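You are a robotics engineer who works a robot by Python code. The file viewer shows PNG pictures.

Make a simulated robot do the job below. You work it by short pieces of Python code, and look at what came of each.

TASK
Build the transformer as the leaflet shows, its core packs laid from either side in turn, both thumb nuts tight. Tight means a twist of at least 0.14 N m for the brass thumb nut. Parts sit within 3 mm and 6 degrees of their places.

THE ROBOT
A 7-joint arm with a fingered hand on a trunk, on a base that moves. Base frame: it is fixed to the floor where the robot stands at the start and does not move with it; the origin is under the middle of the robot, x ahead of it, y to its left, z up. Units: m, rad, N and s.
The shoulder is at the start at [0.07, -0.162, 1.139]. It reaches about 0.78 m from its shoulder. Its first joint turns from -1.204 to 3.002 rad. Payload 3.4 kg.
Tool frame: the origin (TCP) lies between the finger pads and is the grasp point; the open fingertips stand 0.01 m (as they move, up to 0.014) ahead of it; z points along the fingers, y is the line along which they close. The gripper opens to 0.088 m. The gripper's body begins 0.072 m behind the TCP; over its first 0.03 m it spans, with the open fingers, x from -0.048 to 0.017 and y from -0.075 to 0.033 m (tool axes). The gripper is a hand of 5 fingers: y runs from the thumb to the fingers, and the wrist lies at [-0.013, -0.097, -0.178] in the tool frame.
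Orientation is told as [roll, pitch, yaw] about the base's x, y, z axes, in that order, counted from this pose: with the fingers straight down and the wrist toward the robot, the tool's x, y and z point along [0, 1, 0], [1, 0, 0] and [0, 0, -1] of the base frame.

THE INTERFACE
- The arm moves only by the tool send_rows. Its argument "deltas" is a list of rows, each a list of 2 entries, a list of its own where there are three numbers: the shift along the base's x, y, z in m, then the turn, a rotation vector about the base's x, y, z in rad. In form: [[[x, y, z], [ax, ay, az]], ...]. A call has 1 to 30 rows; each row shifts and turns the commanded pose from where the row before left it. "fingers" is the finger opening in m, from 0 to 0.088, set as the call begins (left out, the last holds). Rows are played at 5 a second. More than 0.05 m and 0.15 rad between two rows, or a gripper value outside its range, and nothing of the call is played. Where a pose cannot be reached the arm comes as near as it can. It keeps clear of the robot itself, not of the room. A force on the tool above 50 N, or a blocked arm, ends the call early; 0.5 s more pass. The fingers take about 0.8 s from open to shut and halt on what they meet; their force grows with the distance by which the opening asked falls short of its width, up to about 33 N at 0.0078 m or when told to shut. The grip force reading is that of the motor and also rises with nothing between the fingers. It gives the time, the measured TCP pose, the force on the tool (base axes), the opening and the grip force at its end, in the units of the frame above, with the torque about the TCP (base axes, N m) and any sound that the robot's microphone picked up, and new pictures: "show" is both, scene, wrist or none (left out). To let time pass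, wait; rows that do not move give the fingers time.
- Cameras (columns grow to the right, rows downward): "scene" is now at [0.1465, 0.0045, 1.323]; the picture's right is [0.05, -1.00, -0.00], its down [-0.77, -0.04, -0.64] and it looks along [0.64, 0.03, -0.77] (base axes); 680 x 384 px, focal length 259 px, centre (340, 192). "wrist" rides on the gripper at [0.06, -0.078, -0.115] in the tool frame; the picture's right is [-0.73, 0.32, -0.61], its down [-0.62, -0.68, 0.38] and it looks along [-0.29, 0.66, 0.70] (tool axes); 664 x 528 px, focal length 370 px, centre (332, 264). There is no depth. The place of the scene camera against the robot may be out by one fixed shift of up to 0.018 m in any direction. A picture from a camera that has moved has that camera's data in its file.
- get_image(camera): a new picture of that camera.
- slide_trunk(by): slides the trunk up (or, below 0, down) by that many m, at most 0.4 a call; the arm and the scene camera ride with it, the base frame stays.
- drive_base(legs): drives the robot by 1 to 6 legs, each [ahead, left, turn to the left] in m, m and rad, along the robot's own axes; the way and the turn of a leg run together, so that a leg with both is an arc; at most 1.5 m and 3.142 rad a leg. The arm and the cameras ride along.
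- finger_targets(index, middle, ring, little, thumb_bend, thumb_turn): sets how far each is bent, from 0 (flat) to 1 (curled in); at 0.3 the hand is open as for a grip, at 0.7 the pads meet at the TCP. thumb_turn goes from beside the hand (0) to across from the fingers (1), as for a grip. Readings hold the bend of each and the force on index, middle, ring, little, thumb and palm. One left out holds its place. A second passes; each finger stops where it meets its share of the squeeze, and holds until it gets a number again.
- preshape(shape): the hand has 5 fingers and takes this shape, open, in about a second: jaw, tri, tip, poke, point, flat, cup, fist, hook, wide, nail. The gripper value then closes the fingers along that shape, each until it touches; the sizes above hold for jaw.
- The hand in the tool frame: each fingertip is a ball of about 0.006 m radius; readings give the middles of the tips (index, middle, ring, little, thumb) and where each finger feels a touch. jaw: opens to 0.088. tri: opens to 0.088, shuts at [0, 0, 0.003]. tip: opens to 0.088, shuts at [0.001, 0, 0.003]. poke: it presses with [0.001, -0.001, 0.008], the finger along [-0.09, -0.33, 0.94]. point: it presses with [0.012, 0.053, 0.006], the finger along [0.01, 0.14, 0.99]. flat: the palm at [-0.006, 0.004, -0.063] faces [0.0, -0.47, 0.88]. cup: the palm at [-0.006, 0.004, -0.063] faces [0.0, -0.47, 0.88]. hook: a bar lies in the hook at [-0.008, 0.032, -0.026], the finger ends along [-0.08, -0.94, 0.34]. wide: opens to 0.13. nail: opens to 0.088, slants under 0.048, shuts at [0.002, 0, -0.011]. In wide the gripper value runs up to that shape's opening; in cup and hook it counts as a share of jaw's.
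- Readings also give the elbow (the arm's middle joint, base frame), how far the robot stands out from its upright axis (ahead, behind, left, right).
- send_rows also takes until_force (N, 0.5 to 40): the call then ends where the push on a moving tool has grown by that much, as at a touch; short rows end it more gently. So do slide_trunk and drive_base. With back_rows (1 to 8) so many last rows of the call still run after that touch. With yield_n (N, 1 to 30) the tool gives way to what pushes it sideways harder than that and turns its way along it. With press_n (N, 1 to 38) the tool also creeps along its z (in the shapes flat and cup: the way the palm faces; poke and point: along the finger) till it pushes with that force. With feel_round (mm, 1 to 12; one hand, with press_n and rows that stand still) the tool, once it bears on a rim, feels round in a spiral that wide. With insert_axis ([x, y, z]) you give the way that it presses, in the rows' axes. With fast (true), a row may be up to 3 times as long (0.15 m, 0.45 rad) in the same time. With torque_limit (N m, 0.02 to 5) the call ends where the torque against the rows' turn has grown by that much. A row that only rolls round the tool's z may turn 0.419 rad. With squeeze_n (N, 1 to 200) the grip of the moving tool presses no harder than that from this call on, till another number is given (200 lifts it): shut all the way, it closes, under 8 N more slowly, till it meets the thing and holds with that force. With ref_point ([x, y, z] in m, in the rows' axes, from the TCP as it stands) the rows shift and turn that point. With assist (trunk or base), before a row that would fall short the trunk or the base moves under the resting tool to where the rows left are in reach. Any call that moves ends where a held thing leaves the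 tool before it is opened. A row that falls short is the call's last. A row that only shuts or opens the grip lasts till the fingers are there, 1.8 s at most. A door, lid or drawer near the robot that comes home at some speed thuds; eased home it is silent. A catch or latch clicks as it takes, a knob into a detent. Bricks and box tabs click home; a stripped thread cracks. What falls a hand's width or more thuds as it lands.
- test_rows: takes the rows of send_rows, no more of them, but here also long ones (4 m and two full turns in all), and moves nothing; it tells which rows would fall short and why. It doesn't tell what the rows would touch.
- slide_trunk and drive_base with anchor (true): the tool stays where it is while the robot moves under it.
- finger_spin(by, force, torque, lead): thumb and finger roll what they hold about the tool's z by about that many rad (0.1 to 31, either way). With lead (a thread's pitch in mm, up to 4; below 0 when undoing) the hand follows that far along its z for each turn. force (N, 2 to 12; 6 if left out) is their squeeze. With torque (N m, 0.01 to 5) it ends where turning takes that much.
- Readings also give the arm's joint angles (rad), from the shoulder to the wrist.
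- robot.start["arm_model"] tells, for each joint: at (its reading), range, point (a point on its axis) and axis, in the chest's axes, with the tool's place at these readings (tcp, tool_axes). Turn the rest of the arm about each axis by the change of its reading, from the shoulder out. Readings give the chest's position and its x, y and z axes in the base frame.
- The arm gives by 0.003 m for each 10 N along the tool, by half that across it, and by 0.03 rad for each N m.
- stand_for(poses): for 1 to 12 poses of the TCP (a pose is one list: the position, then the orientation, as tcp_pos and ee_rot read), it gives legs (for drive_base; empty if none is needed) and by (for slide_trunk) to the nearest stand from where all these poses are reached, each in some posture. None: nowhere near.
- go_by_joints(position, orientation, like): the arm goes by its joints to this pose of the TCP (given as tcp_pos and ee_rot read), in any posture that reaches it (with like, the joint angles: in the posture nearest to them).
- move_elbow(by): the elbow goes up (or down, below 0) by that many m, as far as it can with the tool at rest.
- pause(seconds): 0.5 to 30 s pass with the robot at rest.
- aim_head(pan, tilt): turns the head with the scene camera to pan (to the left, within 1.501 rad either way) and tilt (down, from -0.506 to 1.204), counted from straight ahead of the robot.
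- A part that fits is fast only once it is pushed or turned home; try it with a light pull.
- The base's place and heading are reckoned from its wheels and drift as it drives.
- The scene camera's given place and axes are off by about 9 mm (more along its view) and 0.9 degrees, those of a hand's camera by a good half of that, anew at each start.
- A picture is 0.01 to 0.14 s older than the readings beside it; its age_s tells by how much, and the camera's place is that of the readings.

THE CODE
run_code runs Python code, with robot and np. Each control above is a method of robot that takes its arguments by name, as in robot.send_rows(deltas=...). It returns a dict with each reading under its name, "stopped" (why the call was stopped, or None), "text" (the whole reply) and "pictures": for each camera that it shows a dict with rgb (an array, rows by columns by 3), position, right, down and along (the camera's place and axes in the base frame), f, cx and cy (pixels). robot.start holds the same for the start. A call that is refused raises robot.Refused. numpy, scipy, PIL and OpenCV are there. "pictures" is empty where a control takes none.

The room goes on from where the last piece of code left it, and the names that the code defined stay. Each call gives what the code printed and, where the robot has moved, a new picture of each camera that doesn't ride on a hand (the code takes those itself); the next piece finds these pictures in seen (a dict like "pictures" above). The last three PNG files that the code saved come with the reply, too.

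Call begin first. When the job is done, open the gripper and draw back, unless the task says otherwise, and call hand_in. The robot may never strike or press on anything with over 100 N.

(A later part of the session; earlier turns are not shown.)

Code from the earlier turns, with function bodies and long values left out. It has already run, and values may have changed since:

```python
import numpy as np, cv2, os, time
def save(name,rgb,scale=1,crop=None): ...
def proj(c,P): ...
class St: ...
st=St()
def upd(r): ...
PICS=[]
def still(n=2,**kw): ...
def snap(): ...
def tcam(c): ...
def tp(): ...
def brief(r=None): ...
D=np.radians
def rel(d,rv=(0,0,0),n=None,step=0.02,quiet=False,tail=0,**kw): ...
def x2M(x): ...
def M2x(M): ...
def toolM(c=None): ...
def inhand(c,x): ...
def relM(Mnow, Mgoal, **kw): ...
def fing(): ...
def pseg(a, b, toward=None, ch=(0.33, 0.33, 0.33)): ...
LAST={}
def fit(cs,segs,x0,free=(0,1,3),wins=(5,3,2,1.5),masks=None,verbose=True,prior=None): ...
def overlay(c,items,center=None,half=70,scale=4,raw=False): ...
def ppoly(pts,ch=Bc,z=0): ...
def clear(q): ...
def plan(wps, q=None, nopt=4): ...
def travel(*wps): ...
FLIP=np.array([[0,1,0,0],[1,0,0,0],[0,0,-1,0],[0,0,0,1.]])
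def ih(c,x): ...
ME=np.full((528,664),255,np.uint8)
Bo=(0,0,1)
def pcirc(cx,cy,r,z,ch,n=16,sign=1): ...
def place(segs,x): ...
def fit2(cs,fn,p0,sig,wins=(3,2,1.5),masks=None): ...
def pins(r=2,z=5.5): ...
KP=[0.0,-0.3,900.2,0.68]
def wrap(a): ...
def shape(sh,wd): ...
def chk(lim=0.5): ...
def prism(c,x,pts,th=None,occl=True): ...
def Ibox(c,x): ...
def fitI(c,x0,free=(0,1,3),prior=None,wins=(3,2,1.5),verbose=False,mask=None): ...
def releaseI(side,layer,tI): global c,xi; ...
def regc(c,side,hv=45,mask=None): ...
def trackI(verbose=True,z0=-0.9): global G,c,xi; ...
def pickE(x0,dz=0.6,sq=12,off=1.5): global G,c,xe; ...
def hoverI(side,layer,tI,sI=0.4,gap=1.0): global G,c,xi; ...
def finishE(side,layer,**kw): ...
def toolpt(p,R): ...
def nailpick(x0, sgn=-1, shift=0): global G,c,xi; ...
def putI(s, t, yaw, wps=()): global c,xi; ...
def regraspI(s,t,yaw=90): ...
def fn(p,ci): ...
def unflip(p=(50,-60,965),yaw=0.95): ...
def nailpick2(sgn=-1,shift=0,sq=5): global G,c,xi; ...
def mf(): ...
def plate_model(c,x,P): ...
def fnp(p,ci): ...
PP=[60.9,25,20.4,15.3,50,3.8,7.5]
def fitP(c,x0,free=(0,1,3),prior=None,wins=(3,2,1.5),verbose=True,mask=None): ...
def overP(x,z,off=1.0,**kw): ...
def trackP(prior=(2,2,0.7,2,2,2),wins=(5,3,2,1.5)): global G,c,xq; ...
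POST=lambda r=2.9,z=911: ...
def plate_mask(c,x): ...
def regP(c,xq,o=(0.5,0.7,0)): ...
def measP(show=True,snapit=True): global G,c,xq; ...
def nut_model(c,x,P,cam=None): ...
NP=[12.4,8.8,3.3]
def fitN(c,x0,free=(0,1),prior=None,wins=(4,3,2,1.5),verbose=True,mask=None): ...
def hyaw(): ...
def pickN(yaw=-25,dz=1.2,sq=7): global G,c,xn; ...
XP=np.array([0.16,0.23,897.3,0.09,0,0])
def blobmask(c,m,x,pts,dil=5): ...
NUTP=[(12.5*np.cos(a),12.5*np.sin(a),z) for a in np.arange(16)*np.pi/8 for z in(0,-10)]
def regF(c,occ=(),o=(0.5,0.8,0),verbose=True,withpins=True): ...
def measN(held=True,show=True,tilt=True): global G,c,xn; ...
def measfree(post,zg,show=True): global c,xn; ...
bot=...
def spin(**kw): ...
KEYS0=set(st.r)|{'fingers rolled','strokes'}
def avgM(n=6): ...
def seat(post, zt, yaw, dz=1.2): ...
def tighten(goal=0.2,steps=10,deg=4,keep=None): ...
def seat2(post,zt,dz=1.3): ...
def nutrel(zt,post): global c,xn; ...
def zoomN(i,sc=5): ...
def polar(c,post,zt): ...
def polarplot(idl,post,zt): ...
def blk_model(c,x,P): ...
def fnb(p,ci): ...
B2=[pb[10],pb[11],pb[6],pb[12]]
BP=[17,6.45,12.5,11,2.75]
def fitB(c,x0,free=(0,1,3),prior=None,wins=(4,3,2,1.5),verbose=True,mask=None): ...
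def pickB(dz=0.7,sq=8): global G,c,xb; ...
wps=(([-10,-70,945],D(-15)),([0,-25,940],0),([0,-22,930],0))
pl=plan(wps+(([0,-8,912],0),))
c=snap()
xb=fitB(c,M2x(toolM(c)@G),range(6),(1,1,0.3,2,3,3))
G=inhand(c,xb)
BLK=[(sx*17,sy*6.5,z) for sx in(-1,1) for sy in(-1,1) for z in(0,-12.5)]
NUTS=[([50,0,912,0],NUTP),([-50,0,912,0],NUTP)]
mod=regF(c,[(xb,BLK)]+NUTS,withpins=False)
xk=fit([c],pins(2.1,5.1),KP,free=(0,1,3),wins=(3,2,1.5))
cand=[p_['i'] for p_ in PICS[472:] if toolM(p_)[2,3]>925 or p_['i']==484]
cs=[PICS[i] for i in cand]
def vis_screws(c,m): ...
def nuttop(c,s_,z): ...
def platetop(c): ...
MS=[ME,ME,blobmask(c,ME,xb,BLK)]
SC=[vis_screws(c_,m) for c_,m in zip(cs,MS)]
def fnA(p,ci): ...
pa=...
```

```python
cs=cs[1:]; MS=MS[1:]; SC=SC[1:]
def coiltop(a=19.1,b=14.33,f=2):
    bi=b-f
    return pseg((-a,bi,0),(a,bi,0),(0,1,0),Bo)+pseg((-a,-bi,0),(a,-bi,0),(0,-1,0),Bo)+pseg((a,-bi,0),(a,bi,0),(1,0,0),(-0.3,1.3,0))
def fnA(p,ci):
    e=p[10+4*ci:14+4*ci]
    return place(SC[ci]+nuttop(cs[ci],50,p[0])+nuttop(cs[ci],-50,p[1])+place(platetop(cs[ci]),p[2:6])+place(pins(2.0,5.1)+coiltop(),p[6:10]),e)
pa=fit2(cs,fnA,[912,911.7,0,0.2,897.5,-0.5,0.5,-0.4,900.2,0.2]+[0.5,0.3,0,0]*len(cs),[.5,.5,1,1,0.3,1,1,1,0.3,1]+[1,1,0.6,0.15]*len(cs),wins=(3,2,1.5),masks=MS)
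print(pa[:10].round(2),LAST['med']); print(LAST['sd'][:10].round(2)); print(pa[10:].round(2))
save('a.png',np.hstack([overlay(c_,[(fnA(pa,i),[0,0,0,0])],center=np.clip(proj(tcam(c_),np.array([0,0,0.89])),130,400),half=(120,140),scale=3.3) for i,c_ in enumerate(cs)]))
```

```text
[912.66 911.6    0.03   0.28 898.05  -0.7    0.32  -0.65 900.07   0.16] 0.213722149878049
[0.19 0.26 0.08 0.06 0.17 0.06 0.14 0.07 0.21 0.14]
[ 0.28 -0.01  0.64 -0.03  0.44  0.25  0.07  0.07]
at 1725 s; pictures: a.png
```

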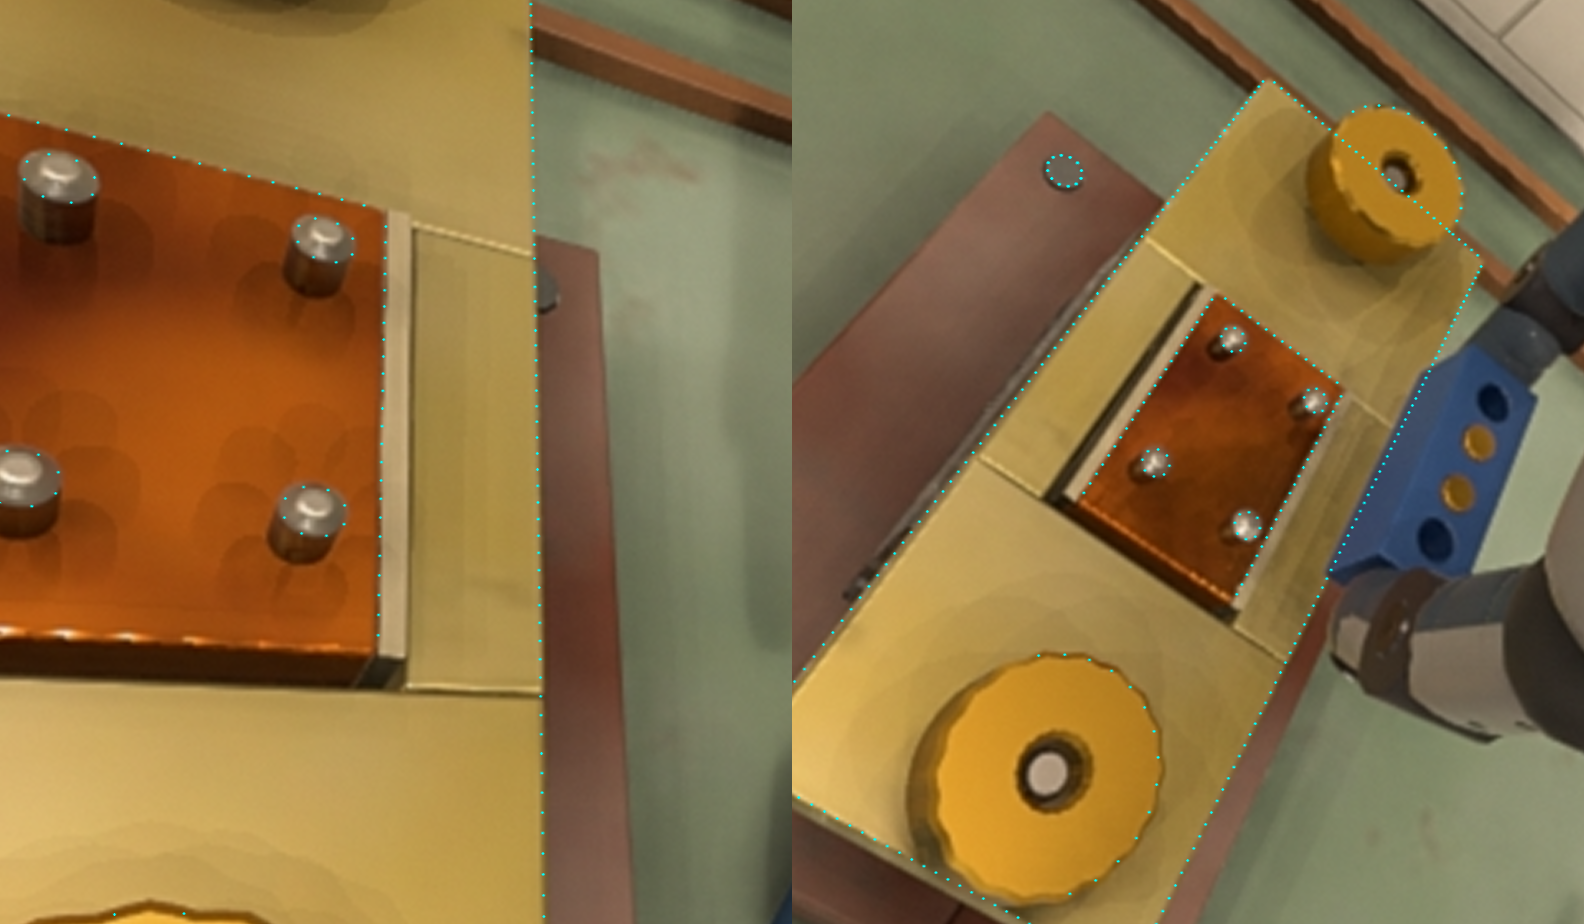

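```python
PA=pa[:10].copy(); XP=np.r_[PA[2:6],0,0]; KP[:4]=PA[6:10]
PLACED=[]
def regA(c,occ=(),o=(0.5,0.3,0)):
    c.pop('T',None); m=ME.copy()
    for x_,pts in occ: m=blobmask(c,m,x_,pts)
    mod=vis_screws(c,m)+nuttop(c,50,PA[0])+nuttop(c,-50,PA[1])+place(platetop(c),PA[2:6])+place(pins(2.0,5.1)+coiltop(),PA[6:10])
    x=fit([c],mod,list(o)+[0],free=(0,1,2,3),wins=(5,4,2.5,1.5),verbose=False,masks=[m],prior=(1.5,1.5,0.6,0.25,1,1))
    T=tcam(c); Mi=np.linalg.inv(x2M(x)); A=Mi[:3,:3]
    T['position']=A@T['position']+Mi[:3,3]/1000
    for k in('right','down','along'): T[k]=A@T[k]
    c['reg']=x; c['TM']=Mi@toolM(c); print('reg',x[:4].round(2),round(LAST['med'],2),round(LAST['inl'],2),end=' ')
    return mod
def measB():
    global c,xb,G
    c=snap(); g=M2x(FLIP@G); g[2]=BZ; x=fitB(c,M2x(toolM(c)@FLIP@x2M(g)),(0,1,3,4,5),(1,1,0.3,2,3,3),verbose=False); inl=LAST['inl']; e=ih(c,x); G=inhand(c,x)
    mod=regA(c,[(x,BLK)]+[(b,BLK) for b in PLACED]); xb=M2x(c['TM']@G); bot=(x2M(xb)@[0,0,-12.5,1])[:3]
    print('in hand',e,round(inl,2),'abs',xb.round(2),'bottom',bot.round(2),st.r['grip_width'])
    save('o.png',overlay(c,[(blk_model(c,xb,BP),xb),(mod,[0,0,0,0])],center=(270,335),half=(120,110),scale=4))
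    return bot
def hoverB(tb):
    global bot
    tg=(x2M(KP[:4])@[0,tb,0,1])[:2]
    bot=measB(); r=rel([tg[0]-bot[0],tg[1]-bot[1],0],[0,0,wrap(KP[3]-xb[3])],tail=1,quiet=True); r=rel([0,0,922.5-xb[2]],n=4,until_force=2,tail=2,quiet=True)
    for k in range(6):
        bot=measB(); d=tg-bot[:2]; dy=wrap(KP[3]-xb[3])
        if np.abs(d).max()<0.3 and abs(xb[2]-920.7)<0.8 and abs(dy)<0.6 and abs(xb[4])<1.2: return tg
        r=rel([d[0]*0.7,d[1]*0.7,(920.7-xb[2])*0.7],[-xb[4]*0.7 if abs(xb[4])>1.2 else 0,0,dy*0.7 if abs(dy)>0.4 else 0],n=1,tail=3,quiet=True)
    return tg
BZ=0.7
tg=hoverB(-7.5); print(tg)
```

```text
reg [0.44 0.25 0.07 0.07] 0.19 0.83 in hand [ 0.17 -0.11  0.7   0.45  0.11  0.07] 1.12 abs [  0.53 -22.58 930.62   0.15   0.24   0.  ] bottom [  0.53 -22.53 918.12] 0.0296
reg [ 0.7  -0.38  1.06  0.35] 0.15 0.5 in hand [ 0.35  0.28  0.7  -0.87  1.9  -0.02] 1.12 abs [  0.27  -6.72 922.65  -1.4    1.98  -0.09] bottom [  0.31  -6.29 910.15] 0.0297
reg [ 0.25 -0.54 -0.29  0.02] 0.26 0.45 in hand [ 0.37  0.28  0.7  -0.88  1.77  0.05] 1.16 abs [  0.8   -8.09 920.87   0.2    0.51   0.14] bottom [  0.76  -7.98 908.37] 0.0296
reg [1.05 0.26 0.3  0.07] 0.26 0.48 in hand [ 0.4  -0.05  0.69 -0.02  1.72  0.28] 1.14 abs [ -0.21  -9.02 921.63   1.01   0.4    0.33] bottom [ -0.28  -8.93 909.13] 0.0302
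reg [ 0.43 -0.3   0.62  0.42] 0.14 0.49 in hand [ 0.39 -0.05  0.7   0.06  1.71  0.2 ] 1.15 abs [  0.63  -7.8  920.49   0.25   0.51   0.29] bottom [  0.56  -7.69 907.99] 0.0302
reg [0.56 0.28 0.82 0.42] 0.16 0.51 in hand [ 0.39 -0.04  0.7   0.03  1.63  0.22] 1.16 abs [  0.11  -8.85 921.     0.22   0.4    0.29] bottom [  0.04  -8.76 908.5 ] 0.0302
reg [0.62 0.19 0.78 0.43] 0.15 0.52 in hand [ 0.39 -0.05  0.7   0.06  1.74  0.21] 1.15 abs [  0.    -8.66 920.98   0.24   0.51   0.29] bottom [ -0.06  -8.55 908.48] 0.0302
[ 0.3454 -8.1504]
at 1733 s; pictures: scene, o.png
```

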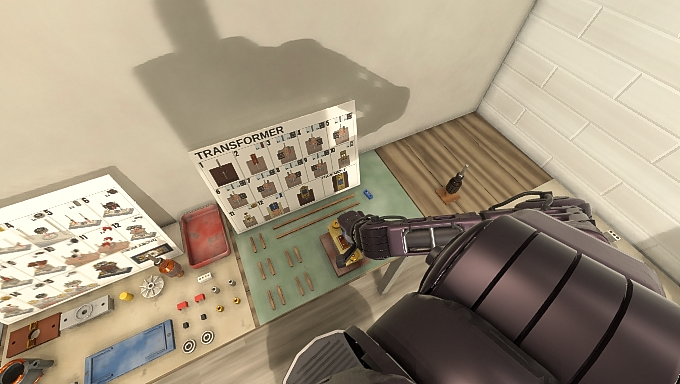

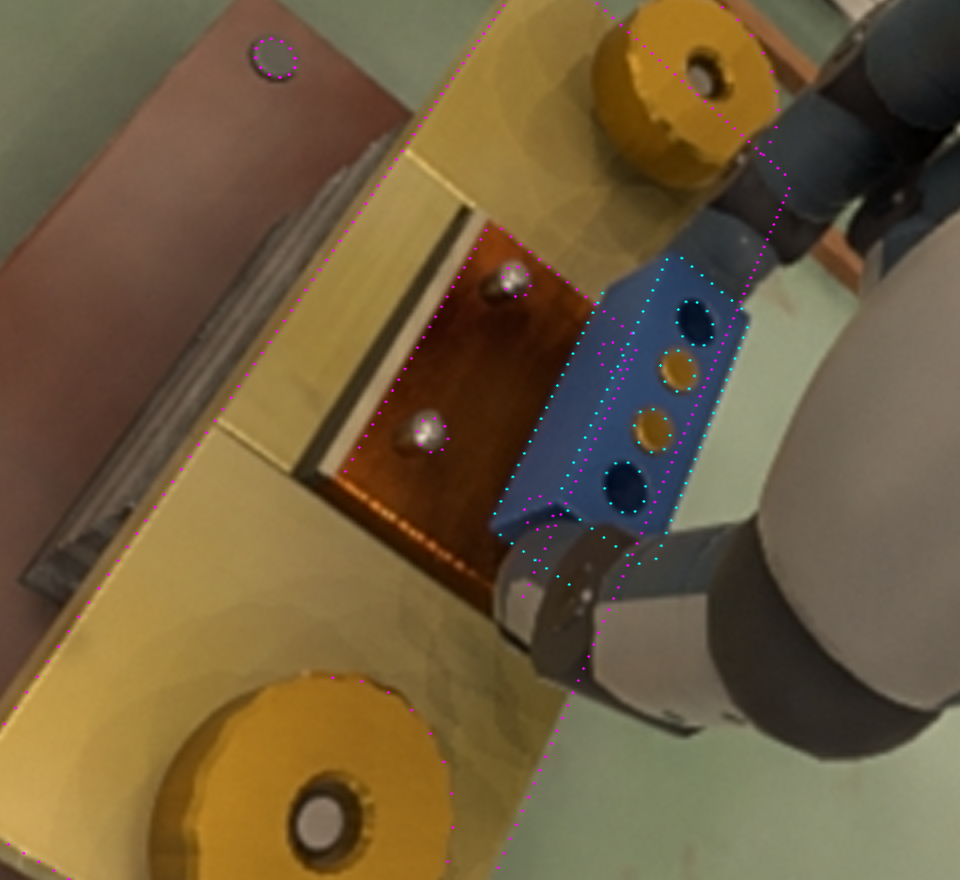

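```python
def regA(c,occ=(),o=(0.5,0.1,0)):
    c.pop('T',None); m=ME.copy()
    for x_,pts in occ: m=blobmask(c,m,x_,pts)
    Lh,Wh=PP[:2]
    mod=vis_screws(c,m)+nuttop(c,50,PA[0])+nuttop(c,-50,PA[1])+place(prism(c,XP,[(-Lh,-Wh),(Lh,-Wh),(Lh,Wh),(-Lh,Wh)],7),XP)+place(pins(2.0,5.1)*2+coiltop()*2,PA[6:10])
    x=fit([c],mod,list(o)+[0],free=(0,1,2,3),wins=(4,3,2,1.5),verbose=False,masks=[m],prior=(1.5,1.5,0.6,0.2,1,1))
    T=tcam(c); Mi=np.linalg.inv(x2M(x)); A=Mi[:3,:3]
    T['position']=A@T['position']+Mi[:3,3]/1000
    for k in('right','down','along'): T[k]=A@T[k]
    c['reg']=x; c['TM']=Mi@toolM(c); print('reg',x[:4].round(2),round(LAST['med'],2),round(LAST['inl'],2),end=' ')
    return mod
def lowerB(tg,n=8):
    global bot
    bot=measB()
    for k in range(n):
        d=tg-bot[:2]; d=np.where(np.abs(d)>0.3,d*0.5,0)
        r=rel([d[0],d[1],-1.3],n=2,tail=4,until_force=3.5,quiet=True); print(r['stopped'],mf().round(2) if 'mean force' in r else '',[ (k_,r[k_]) for k_ in r if k_ not in KEYS0])
        bot=measB()
        if r['stopped'] or mf()[2]>1.0 or abs(xb[4])>4 or abs(xb[5])>3: break
lowerB(tg)
```

```text
reg [ 0.43 -0.01 -0.04  0.18] 0.22 0.48 in hand [ 0.4  -0.04  0.7   0.02  1.64  0.24] 1.15 abs [  1.22  -8.04 920.43   0.44   0.45   0.29] bottom [  1.16  -7.94 907.93] 0.0302
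None [0.17 0.04 0.01] []
reg [ 0.35 -0.12  0.49  0.24] 0.24 0.48 in hand [ 0.38 -0.51  0.69  1.69  1.19  0.08] 1.15 abs [  0.57  -8.17 919.22   2.07  -0.03   0.18] bottom [  0.53  -8.18 906.72] 0.0296
None [0.23 0.29 0.09] []
reg [ 1.37 -0.9   1.21  0.17] 0.25 0.46 in hand [ 0.15  0.1   0.71 -0.01  1.45 -0.23] 1.15 abs [  0.34  -7.58 917.68   0.37   0.25  -0.09] bottom [  0.36  -7.53 905.18] 0.0294
None [ 0.57 -0.03  0.42] []
reg [-0.36  0.9   0.13  0.2 ] 0.23 0.48 in hand [ 0.76 -0.03  0.7  -0.42  3.56 -0.43] 1.12 abs [  0.81  -8.38 916.34  -0.03   2.36  -0.32] bottom [  0.88  -7.87 903.86] 0.0295
None [1.29 0.11 0.11] []
reg [0.79 0.18 0.51 0.23] 0.25 0.48 in hand [ 1.08 -0.83  0.68  1.6   3.79 -0.12] 1.07 abs [  0.88  -8.76 914.68   1.97   2.58   0.02] bottom [  0.86  -8.2  902.19] 0.0296
None [1.69 0.08 0.66] []
reg [-0.75 -0.59  0.52  0.2 ] 0.25 0.47 in hand [ 1.1  -0.23  0.71  0.53  2.31 -0.72] 0.98 abs [  0.57  -8.67 913.59   0.92   1.08  -0.63] bottom [  0.7   -8.43 901.1 ] 0.029
None [ 1.46 -0.29  0.25] []
reg [ 0.45 -0.32 -0.93  0.25] 0.32 0.5 in hand [ 1.03 -0.15  0.7   0.46  1.41 -0.58] 1.15 abs [  0.53  -8.19 911.91   0.82   0.23  -0.48] bottom [  0.63  -8.14 899.41] 0.029
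None [ 2.26 -0.51  2.98] [('heard', 'snap')]
reg [-0.53  0.12  0.08  0.17] 0.27 0.51 in hand [ 1.85 -0.49  0.69  0.55  1.77 -1.05] 1.16 abs [  1.62  -8.65 911.15   0.96   0.62  -1.02] bottom [  1.84  -8.52 898.65] 0.029
at 1743 s; pictures: scene, o.png
```

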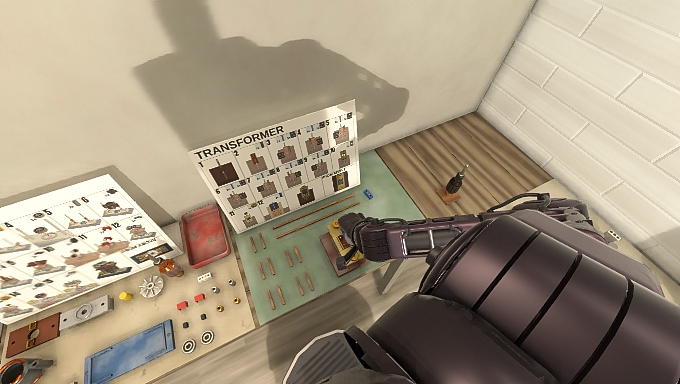

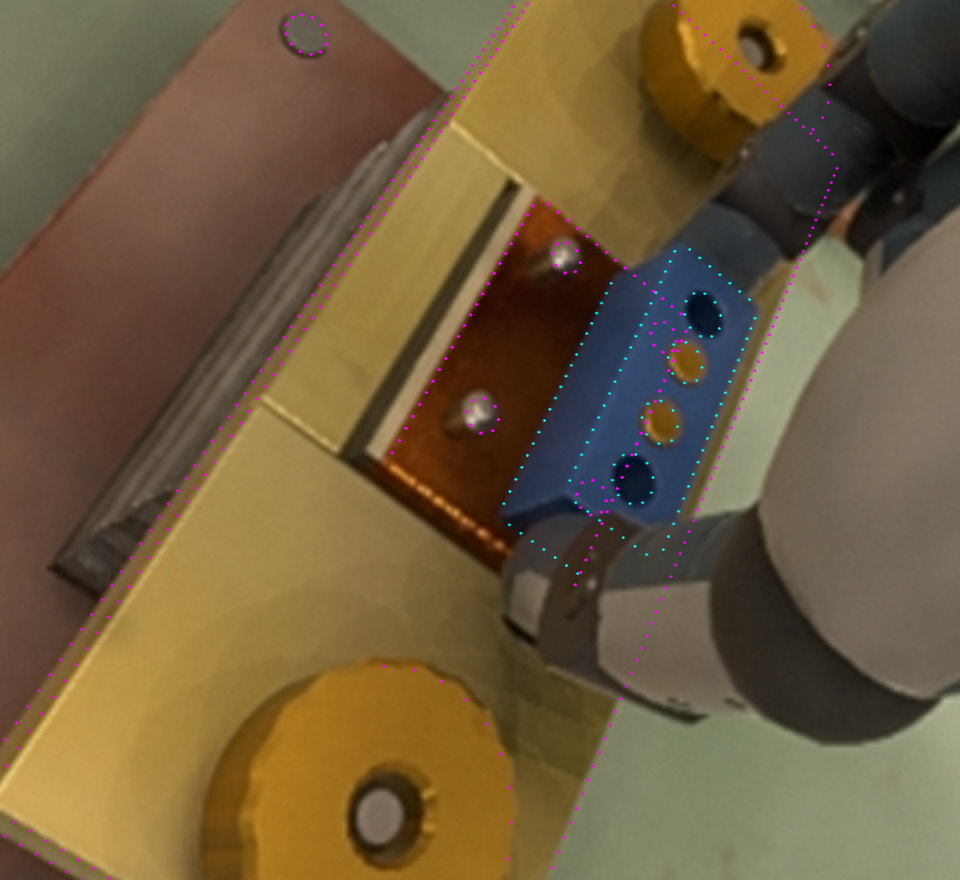

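```python
def step(d,tail=4):
    r=rel(d,n=1,tail=tail,quiet=True); print(np.round(d,1),mf().round(2),r.get('heard',''),tp().round(1)); return r
step([0.9,0,0.6])
for k in range(6):
    step([0,0,0.6])
    if mf()[2]<-1.2: break
for k in range(8):
    step([0,0,-0.7])
    if mf()[2]>3: break
step([0,0,0.8])
still(5,fingers=0.041); brief()
rel([0,0,22],n=6,until_force=3,tail=2)
c=snap(); regA(c,[([tg[0],tg[1],912.6,0],BLK)]); xb=fitB(c,[tg[0],tg[1],912.6,0.2],range(6),(1,1,1.5,2,2,2)); 
save('o.png',overlay(c,[(blk_model(c,xb,BP),xb)],center=(250,345),half=(120,110),scale=4))
```

```text
[0.9 0.  0.6] [0.83 0.25 1.41]  [  0.3  -7.8 911.8]
[0.  0.  0.6] [0.52 0.34 1.48]  [  0.3  -7.8 911.8]
[0.  0.  0.6] [ 0.9   0.05 -0.75]  [  0.   -7.6 912.3]
[0.  0.  0.6] [ 0.64 -0.41 -0.43]  [ -0.2  -8.5 912.2]
[0.  0.  0.6] [ 1.01 -0.12 -1.35]  [ -0.4  -8.3 912.5]
[ 0.   0.  -0.7] [ 0.89 -0.12 -1.33]  [ -0.4  -8.2 912.5]
[ 0.   0.  -0.7] [0.89 0.07 0.1 ]  [ -0.2  -8.6 912.1]
[ 0.   0.  -0.7] [ 1.08 -0.34  0.48]  [ -0.3  -8.6 912.1]
[ 0.   0.  -0.7] [ 0.24 -0.14  1.86]  [  0.6  -9.2 910.4]
[ 0.   0.  -0.7] [ 1.15 -0.38  2.64]  [  0.5  -9.1 910.2]
[ 0.   0.  -0.7] [ 0.79 -0.4   4.24]  [  1.3  -8.8 909.7]
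[0.  0.  0.8] [1.88 0.35 2.25]  [  0.9  -9.1 910.2]
p [ -1.2  -8.6 910.6] e [-1.2  0.1  0.6] F [1.3 0.6 0. ] M [-0.02 -0.03 -0.03] w 0.0408 g 0.1 ff [0.0, 0.1, 0.1, 0.1, 0.1, 0.0] 
p [ -0.4  -8.5 931.4] e [-1.2  0.1  0.6] F [-0.5  0.5  0.1] M [ 0.02  0.01 -0.01] w 0.0408 g 0.0 ff [0.0, 0.0, 0.1, 0.0, 0.0, 0.0] 
reg [-0.01  0.08  0.2   0.16] 0.38 0.51 fit [  0.67  -7.74 912.84   0.51   0.36   0.58] med 0.07 inl 1.34
at 1760 s; pictures: scene, o.png
```

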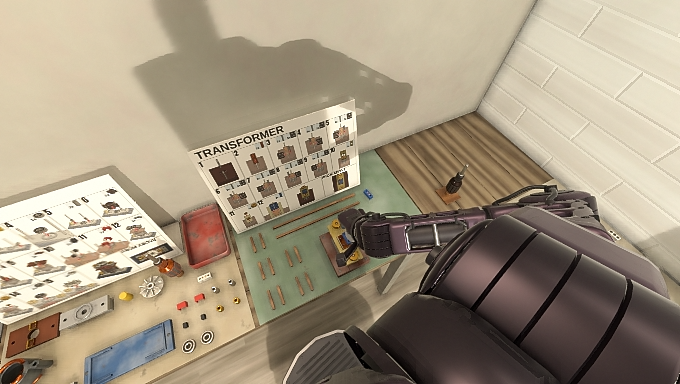

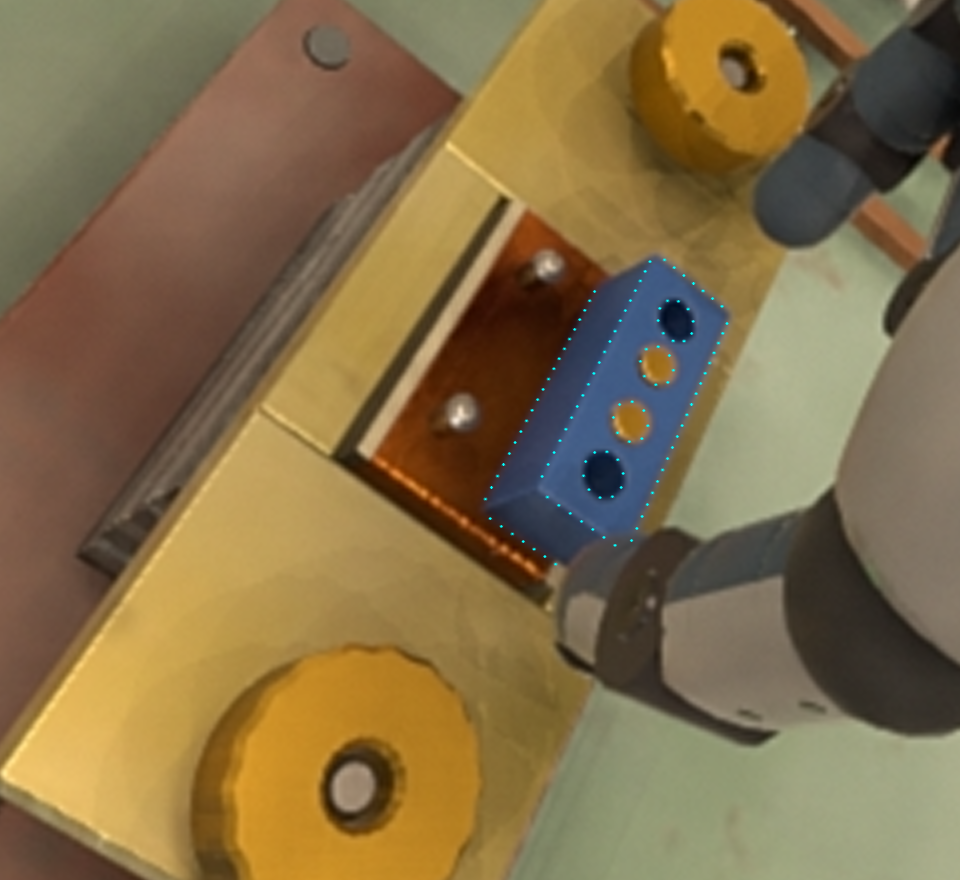

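```python
PLACED=[xb.copy()]
shape('tip',0.046)
wps=(([0,-15,950],0),([70,-120,950],D(5)),([B2[0]-3,B2[1],900],D(B2[3])),([B2[0],B2[1],865],D(B2[3])))
pl=plan(wps+(([B2[0],B2[1],835],D(B2[3])),))
for a,q,ok,e in pl:
    if e or not ok: print(a.round(1),q.round(2),ok,np.round(clear(q)))
```

```text
[  0. -15. 950.   0.   0.] [-0.29  1.1  -0.59  2.17 -0.05 -1.02  1.41] True [148. 936.]
[  70.  -120.   950.     0.1    0. ] [ 0.13  1.4  -1.01  1.82  0.07 -0.5   1.54] True [ 80. 936.]
[ 133.2 -157.1  900.     0.2    0. ] [ 0.49  1.21 -1.33  1.3   0.48 -0.15  1.06] True [  7. 886.]
[ 136.2 -157.1  865.     0.2    0. ] [ 0.48  1.09 -1.35  1.12  0.47 -0.06  1.05] True [ -4. 851.]
[ 136.2 -157.1  835.     0.2    0. ] [ 0.48  0.99 -1.38  0.93  0.47  0.02  1.05] True [-12. 821.]
at 1761 s; pictures: scene
```

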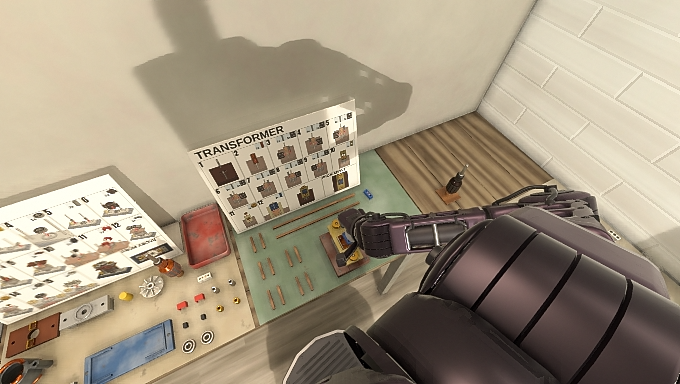

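```python
travel(([0,-15,950],0),([70,-120,950],D(5)))
r=upd(robot.slide_trunk(by=-0.11,anchor=True)); brief(); print(r['chest position'])
wps=(([B2[0]-8,B2[1],900],D(B2[3])),([B2[0]-2,B2[1],868],D(B2[3])))
pl=plan(wps+(([B2[0],B2[1],835],D(B2[3])),))
for a,q,ok,e in pl:
    if e or not ok: print(a.round(1),q.round(2),ok,np.round(clear(q)))
travel(*wps); still()
c=snap(); xb=fitB(c,B2); save('o.png',overlay(c,[(blk_model(c,xb,BP),xb)],center=(260,300),half=(200,180),scale=2.5))
```

```text
p [  70.  -119.8  950.6] e [0.2 0.2 5.1] F [0.5 0.2 0. ] M [-0.03 -0.03  0.01] w 0.0453 g 0.1 ff [0.0, 0.1, 0.1, 0.0, 0.0, 0.0] 
[ 0.08   1.389 -0.955  1.817  0.086 -0.494  1.511]
p [  70.5 -121.5  951.5] e [ 0.1 -0.1  5. ] F [ 0.7  0.7 -0.8] M [-0.   -0.01 -0.02] w 0.0453 g 0.0 ff [0.1, 0.1, 0.0, 0.1, 0.1, 0.1] 
[0.0359, 0.22, 1.2842]
[ 128.2 -157.1  900.     0.2    0. ] [ 0.26  1.48 -0.92  1.69  0.82 -0.36  0.77] True [ 12. 886.]
[ 134.2 -157.1  868.     0.2    0. ] [ 0.27  1.38 -0.94  1.57  0.82 -0.33  0.71] True [ -2. 854.]
[ 136.2 -157.1  835.     0.2    0. ] [ 0.27  1.29 -0.96  1.46  0.81 -0.29  0.66] True [-12. 821.]
p [ 135.2 -157.8  868.5] e [ 0.1  0.1 10. ] F [-0.7  0.3 -0.1] M [-0.04  0.02  0.01] w 0.0453 g 0.0 ff [0.0, 0.0, 0.0, 0.1, 0.0, 0.0] 
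[ 0.255  1.379 -0.922  1.573  0.834 -0.339  0.688]
fit [ 137.95 -157.66  836.7    10.04    0.      0.  ] med 0.14 inl 0.95
at 1769 s; pictures: scene, o.png
```

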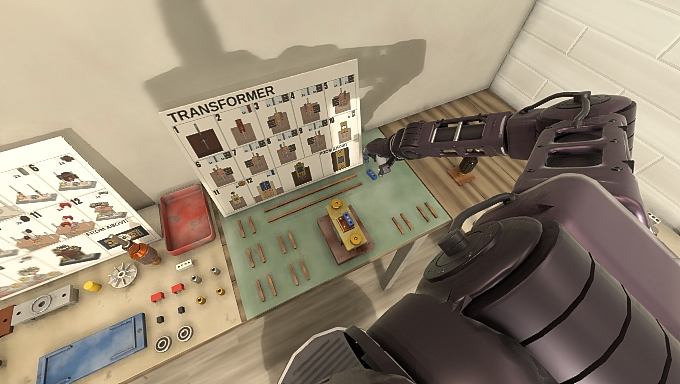

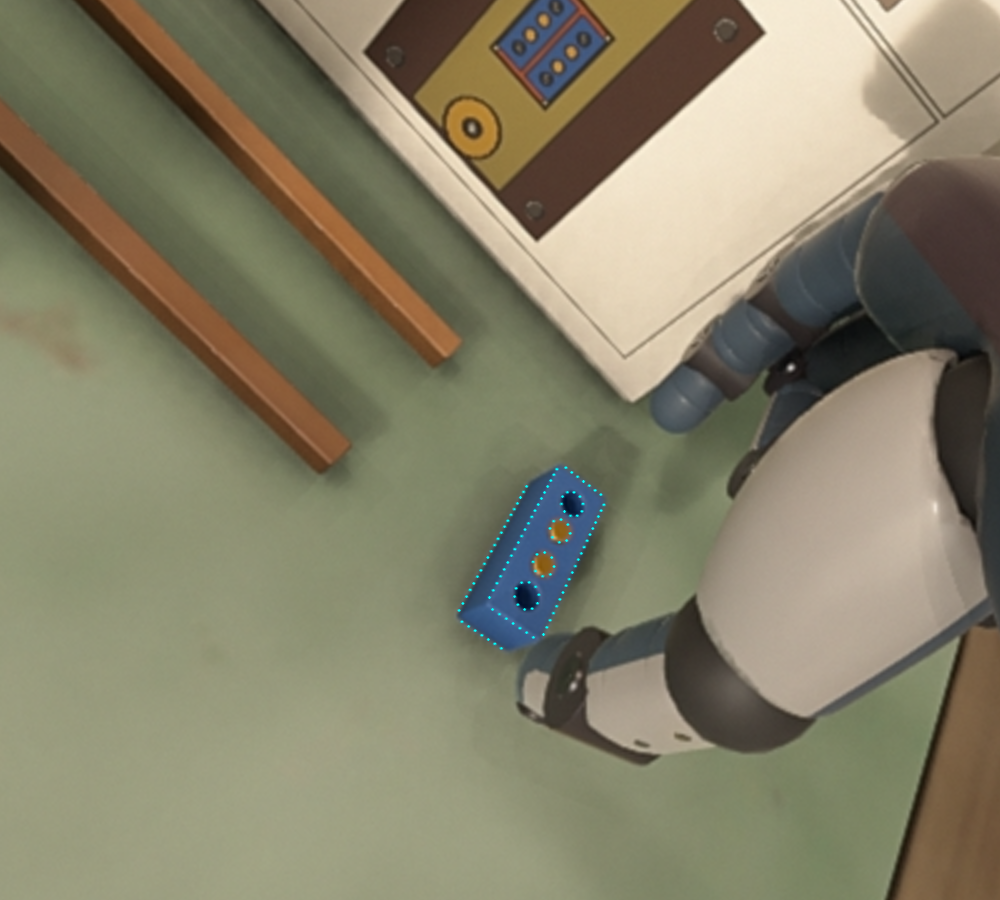

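```python
pickB(dz=0.5)
```

```text
fit [ 137.03 -157.95  836.17    9.97    0.      0.  ] med 0.14 inl 1.19
p [ 137.5 -158.4  836.3] e [-0.  -0.5 10. ] F [-0.   0.5 -0.1] M [-0.02  0.02 -0.01] w 0.0453 g 0.0 ff [0.0, 0.0, 0.1, 0.0, 0.0, 0.0] 
fit [ 136.84 -157.33  836.3    10.15    0.      0.  ] med 0.14 inl 1.21
[-0.09  0.86 -0.18  0.1  -0.1   0.49]
fit [ 137.39 -157.04  836.63   10.06    0.      0.  ] med 0.1 inl 1.24
[ 0.09 -0.22  0.6   0.05 -0.14 -0.2 ]
p [ 137.5 -156.9  835.6] e [ 0.1  0.2 10. ] F [ 1.   0.4 -0.5] M [-0.06  0.02  0.04] w 0.0294 g 7.8 ff [7.7, 0.1, 0.0, 0.0, 7.7, 0.0] 
tips [[-0.2, 20.4, 2.8], [-6.4, -2.1, -49.4], [-0.7, -22.5, 1.7]] touch [[-0.7, 16.7, 2.7], None, None, None, [0.1, -16.9, 1.5]] bend [0.57, 1.0, 1.0, 1.0, 0.56, 1.0]
p [ 137.5 -158.2  858.5] e [ 0.1  0.2 10. ] F [-0.1  0.1  1.3] M [ 0.03 -0.   -0.05] w 0.0294 g 8.0 ff [7.7, 0.0, 0.0, 0.0, 7.6, 0.0] 
fit [ 137.9  -158.42  858.45   10.03   -0.77    0.94] med 0.07 inl 1.17
[ 0.21 -0.59  0.53 -0.03 -0.87  0.75]
tips [[-0.2, 20.4, 2.8], [-6.8, -2.1, -49.5], [-0.7, -22.5, 1.7]] touch [[0.5, 16.4, 2.4], None, None, None, [-0.2, -16.6, 1.8]] bend [0.57, 1.0, 1.0, 1.0, 0.56, 1.0]
at 1777 s; pictures: scene, o.png
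```

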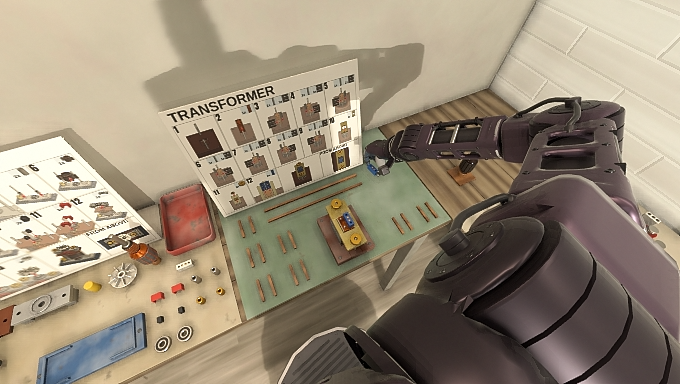

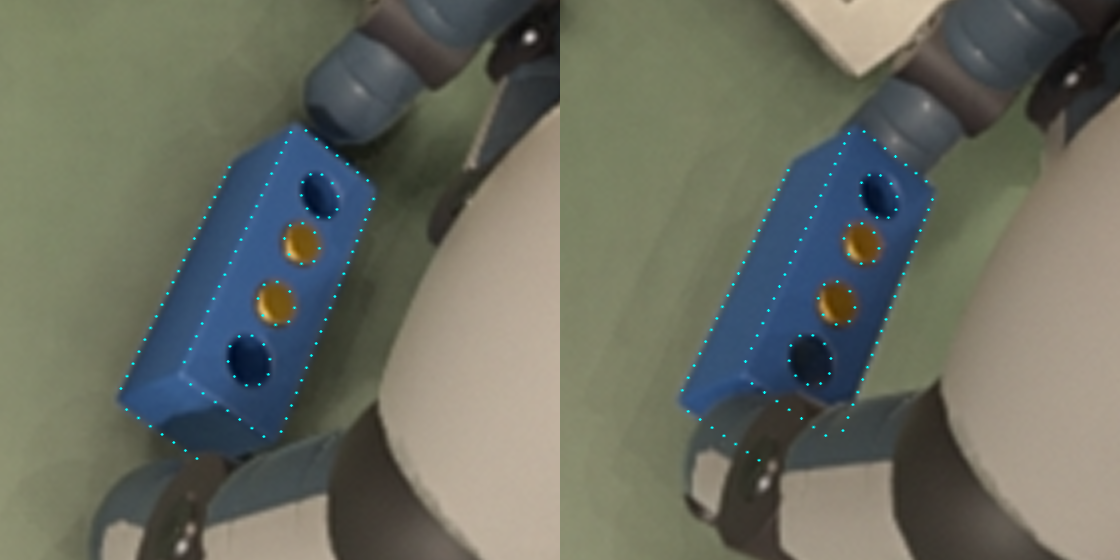

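```python
travel(([125,-157,900],D(10)),([70,-120,950],D(5)))
r=upd(robot.slide_trunk(by=0.11,anchor=True)); brief(); print(r['chest position'])
travel(([5,-10,950],0),([0.5,7,936],0)); still()
BZ=0.6
tg=(x2M(KP[:4])@[0,7.5,0,1])[:2]; print(tg)
for zg in (930,927.5,927.5,927.5):
    bot=measB(); d=tg-bot[:2]; dy=wrap(KP[3]-xb[3])
    if np.abs(d).max()<0.35 and abs(xb[2]-927.5)<0.8 and abs(dy)<0.7: break
    r=rel([d[0]*0.7,d[1]*0.7,(zg-xb[2])*0.9],[-xb[4]*0.7 if abs(xb[4])>1.2 else 0,0,dy*0.7 if abs(dy)>0.4 else 0],n=2,tail=3,quiet=True)
```

```text
p [  69.4 -120.2  951.1] e [-0.2  0.2  5.1] F [0.4 0.4 0.5] M [ 0.04  0.01 -0.01] w 0.0294 g 8.2 ff [7.7, 0.0, 0.0, 0.1, 7.6, 0.1] 
[ 0.187  1.702 -0.941  2.11   0.354 -0.545  1.449]
p [  69.3 -119.1  948.6] e [-0.1 -0.1  5.1] F [1.  0.8 0.6] M [-0.02  0.    0.02] w 0.0294 g 7.8 ff [7.7, 0.0, 0.0, 0.1, 7.7, 0.0] 
[0.0371, 0.2203, 1.392]
p [ -0.2   5.9 935.5] e [0.1 0.  0.1] F [ 0.4  1.2 -0.7] M [ 0.02 -0.03 -0.01] w 0.0294 g 7.8 ff [7.6, 0.1, 0.0, 0.0, 7.6, 0.1] 
[-0.351  0.883 -0.438  2.131 -0.054 -1.042  1.182]
[0.3025 6.8495]
reg [ 0.09 -0.13  0.53  0.18] 0.24 0.51 in hand [ 0.06 -0.48  0.6  -0.12  0.6   0.92] 1.03 abs [  0.06   6.41 935.93  -0.2    0.68   0.95] bottom [ -0.15   6.56 923.43] 0.0294
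reg [0.39 0.39 0.5  0.12] 0.24 0.48 in hand [ 0.07 -0.48  0.6  -0.12  0.68  0.9 ] 1.03 abs [  0.63   6.37 930.82  -0.22   0.78   0.95] bottom [  0.42   6.54 918.32] 0.0294
reg [ 0.13 -1.02  0.81  0.15] 0.21 0.45 in hand [ 0.08 -0.47  0.6  -0.11  0.82  0.82] 1.07 abs [  0.01   6.83 928.21  -0.18   0.96   0.85] bottom [ -0.18   7.04 915.71] 0.0294
reg [0.13 0.24 0.97 0.19] 0.22 0.46 in hand [ 0.09 -0.5   0.6   0.02  1.02  0.85] 1.09 abs [  0.41   6.68 927.04  -0.06   1.1    0.86] bottom [  0.22   6.92 914.54] 0.0294
at 1789 s; pictures: scene, o.png
```

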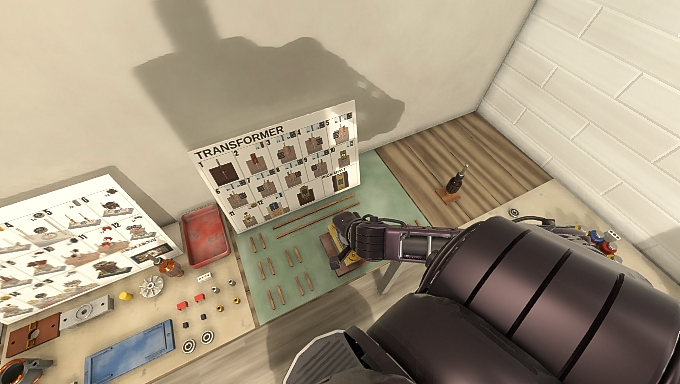

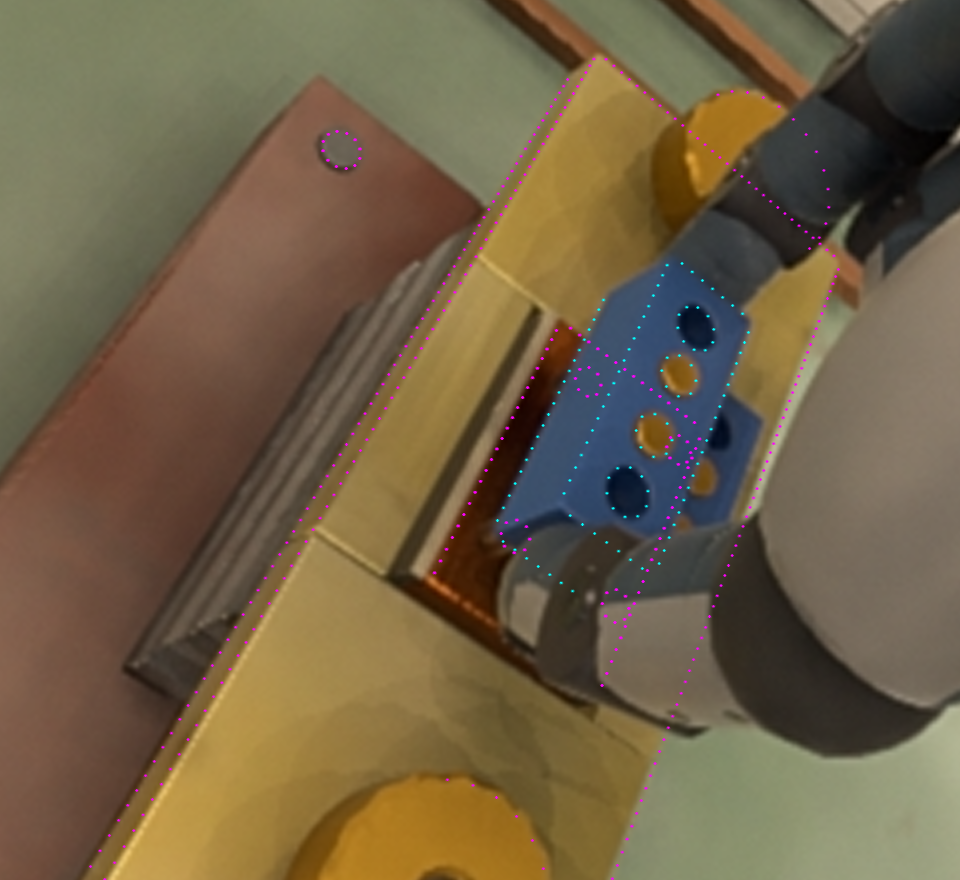

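```python
tg=np.array([0.6,7.1])
r=rel([0.3,0.15,-5.5],n=4,until_force=2.5,tail=2)
lowerB(tg,n=10)
```

```text
p [  2.5   8.5 922.7] e [0.1 0.  0.1] F [-0.1 -0.3 -0.3] M [0.01 0.01 0.  ] w 0.0285 g 8.1 ff [7.4, 0.0, 0.0, 0.1, 7.4, 0.1] 
reg [0.96 0.47 1.16 0.12] 0.16 0.43 in hand [-0.29  0.05  0.6  -1.36  1.09  0.36] 1.06 abs [  0.76   7.83 921.79  -1.39   1.18   0.39] bottom [  0.68   8.09 909.29] 0.0285
None [ 0.03 -0.02 -0.18] []
reg [-0.51 -0.55  0.67  0.14] 0.19 0.45 in hand [-0.79  0.1   0.6   0.11  0.95  0.28] 1.12 abs [  0.21   6.93 920.59   0.04   1.06   0.34] bottom [  0.13   7.16 908.09] 0.0277
None [-0.01  0.21 -0.31] []
reg [ 0.44 -0.11  0.28  0.18] 0.16 0.43 in hand [-0.8   0.08  0.6   0.12  0.87  0.26] 1.11 abs [  0.55   6.81 919.48   0.05   0.98   0.34] bottom [  0.47   7.02 906.99] 0.0277
None [ 0.18 -0.07 -0.39] []
reg [-0.2  -0.24  0.81  0.13] 0.16 0.41 in hand [-0.77  0.2   0.6  -0.09  3.09 -0.19] 1.06 abs [  0.34   7.1  917.16  -0.12   3.21  -0.15] bottom [  0.38   7.8  904.68] 0.0277
None [-0.11 -0.06 -0.28] []
reg [-0.24 -0.44  1.05  0.13] 0.15 0.42 in hand [-0.58  0.12  0.6  -0.25  2.33  0.29] 1.12 abs [  1.2    6.7  915.65  -0.3    2.43   0.32] bottom [  1.13   7.23 903.16] 0.028
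None [ 0.23 -0.08 -0.32] []
reg [ 0.52 -0.94 -0.05  0.1 ] 0.14 0.41 in hand [-0.62  0.49  0.6  -0.34  6.22  0.43] 0.87 abs [  0.63   7.39 914.55  -0.37   6.31   0.51] bottom [  0.52   8.76 902.13] 0.028
at 1797 s; pictures: scene, o.png
```

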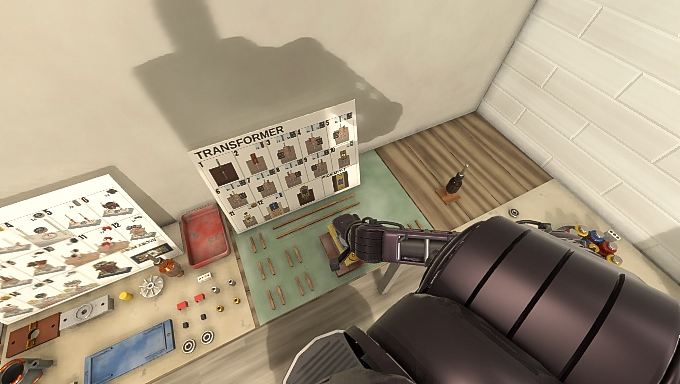

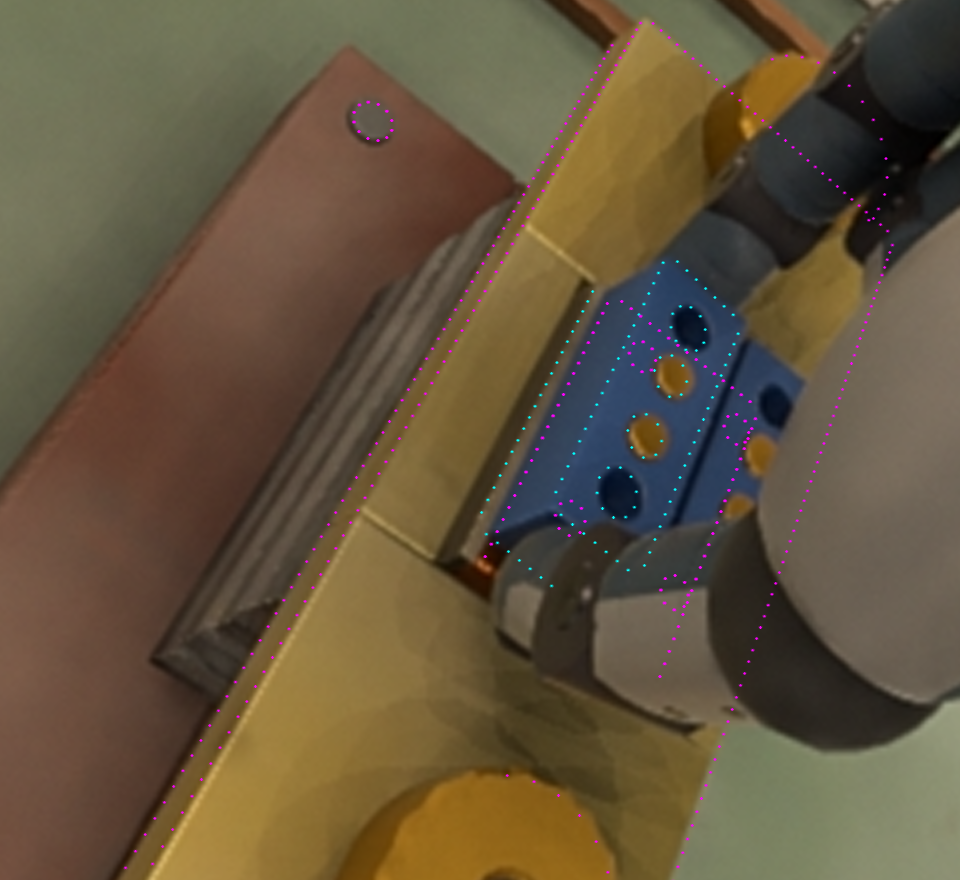

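```python
for k in range(9):
    r=step([0,0,-0.7])
    if mf()[2]>3.2: break
c=snap(); save('o.png',overlay(c,[],center=(290,335),half=(100,90),scale=4.5,raw=True))
```

```text
[ 0.   0.  -0.7] [0.03 0.01 0.06]  [  2.1   6.  914.3]
[ 0.   0.  -0.7] [-0.09 -0.23 -0.29]  [  0.8   5.4 913.9]
[ 0.   0.  -0.7] [ 0.22  0.07 -0.43]  [  0.5   6.1 912.3]
[ 0.   0.  -0.7] [0.34 0.14 0.32]  [ -0.4   5.8 911.6]
[ 0.   0.  -0.7] [0.44 0.11 0.32]  [ -0.4   5.8 911.6]
[ 0.   0.  -0.7] [-0.14  0.23  1.98]  [ -0.2   5.7 911.1]
[ 0.   0.  -0.7] [ 0.91 -0.18  3.05] snap [  1.5   6.8 910.4]
[ 0.   0.  -0.7] [ 0.13 -0.61  4.22]  [  1.9   6.8 909.9]
at 1806 s; pictures: scene, o.png
```

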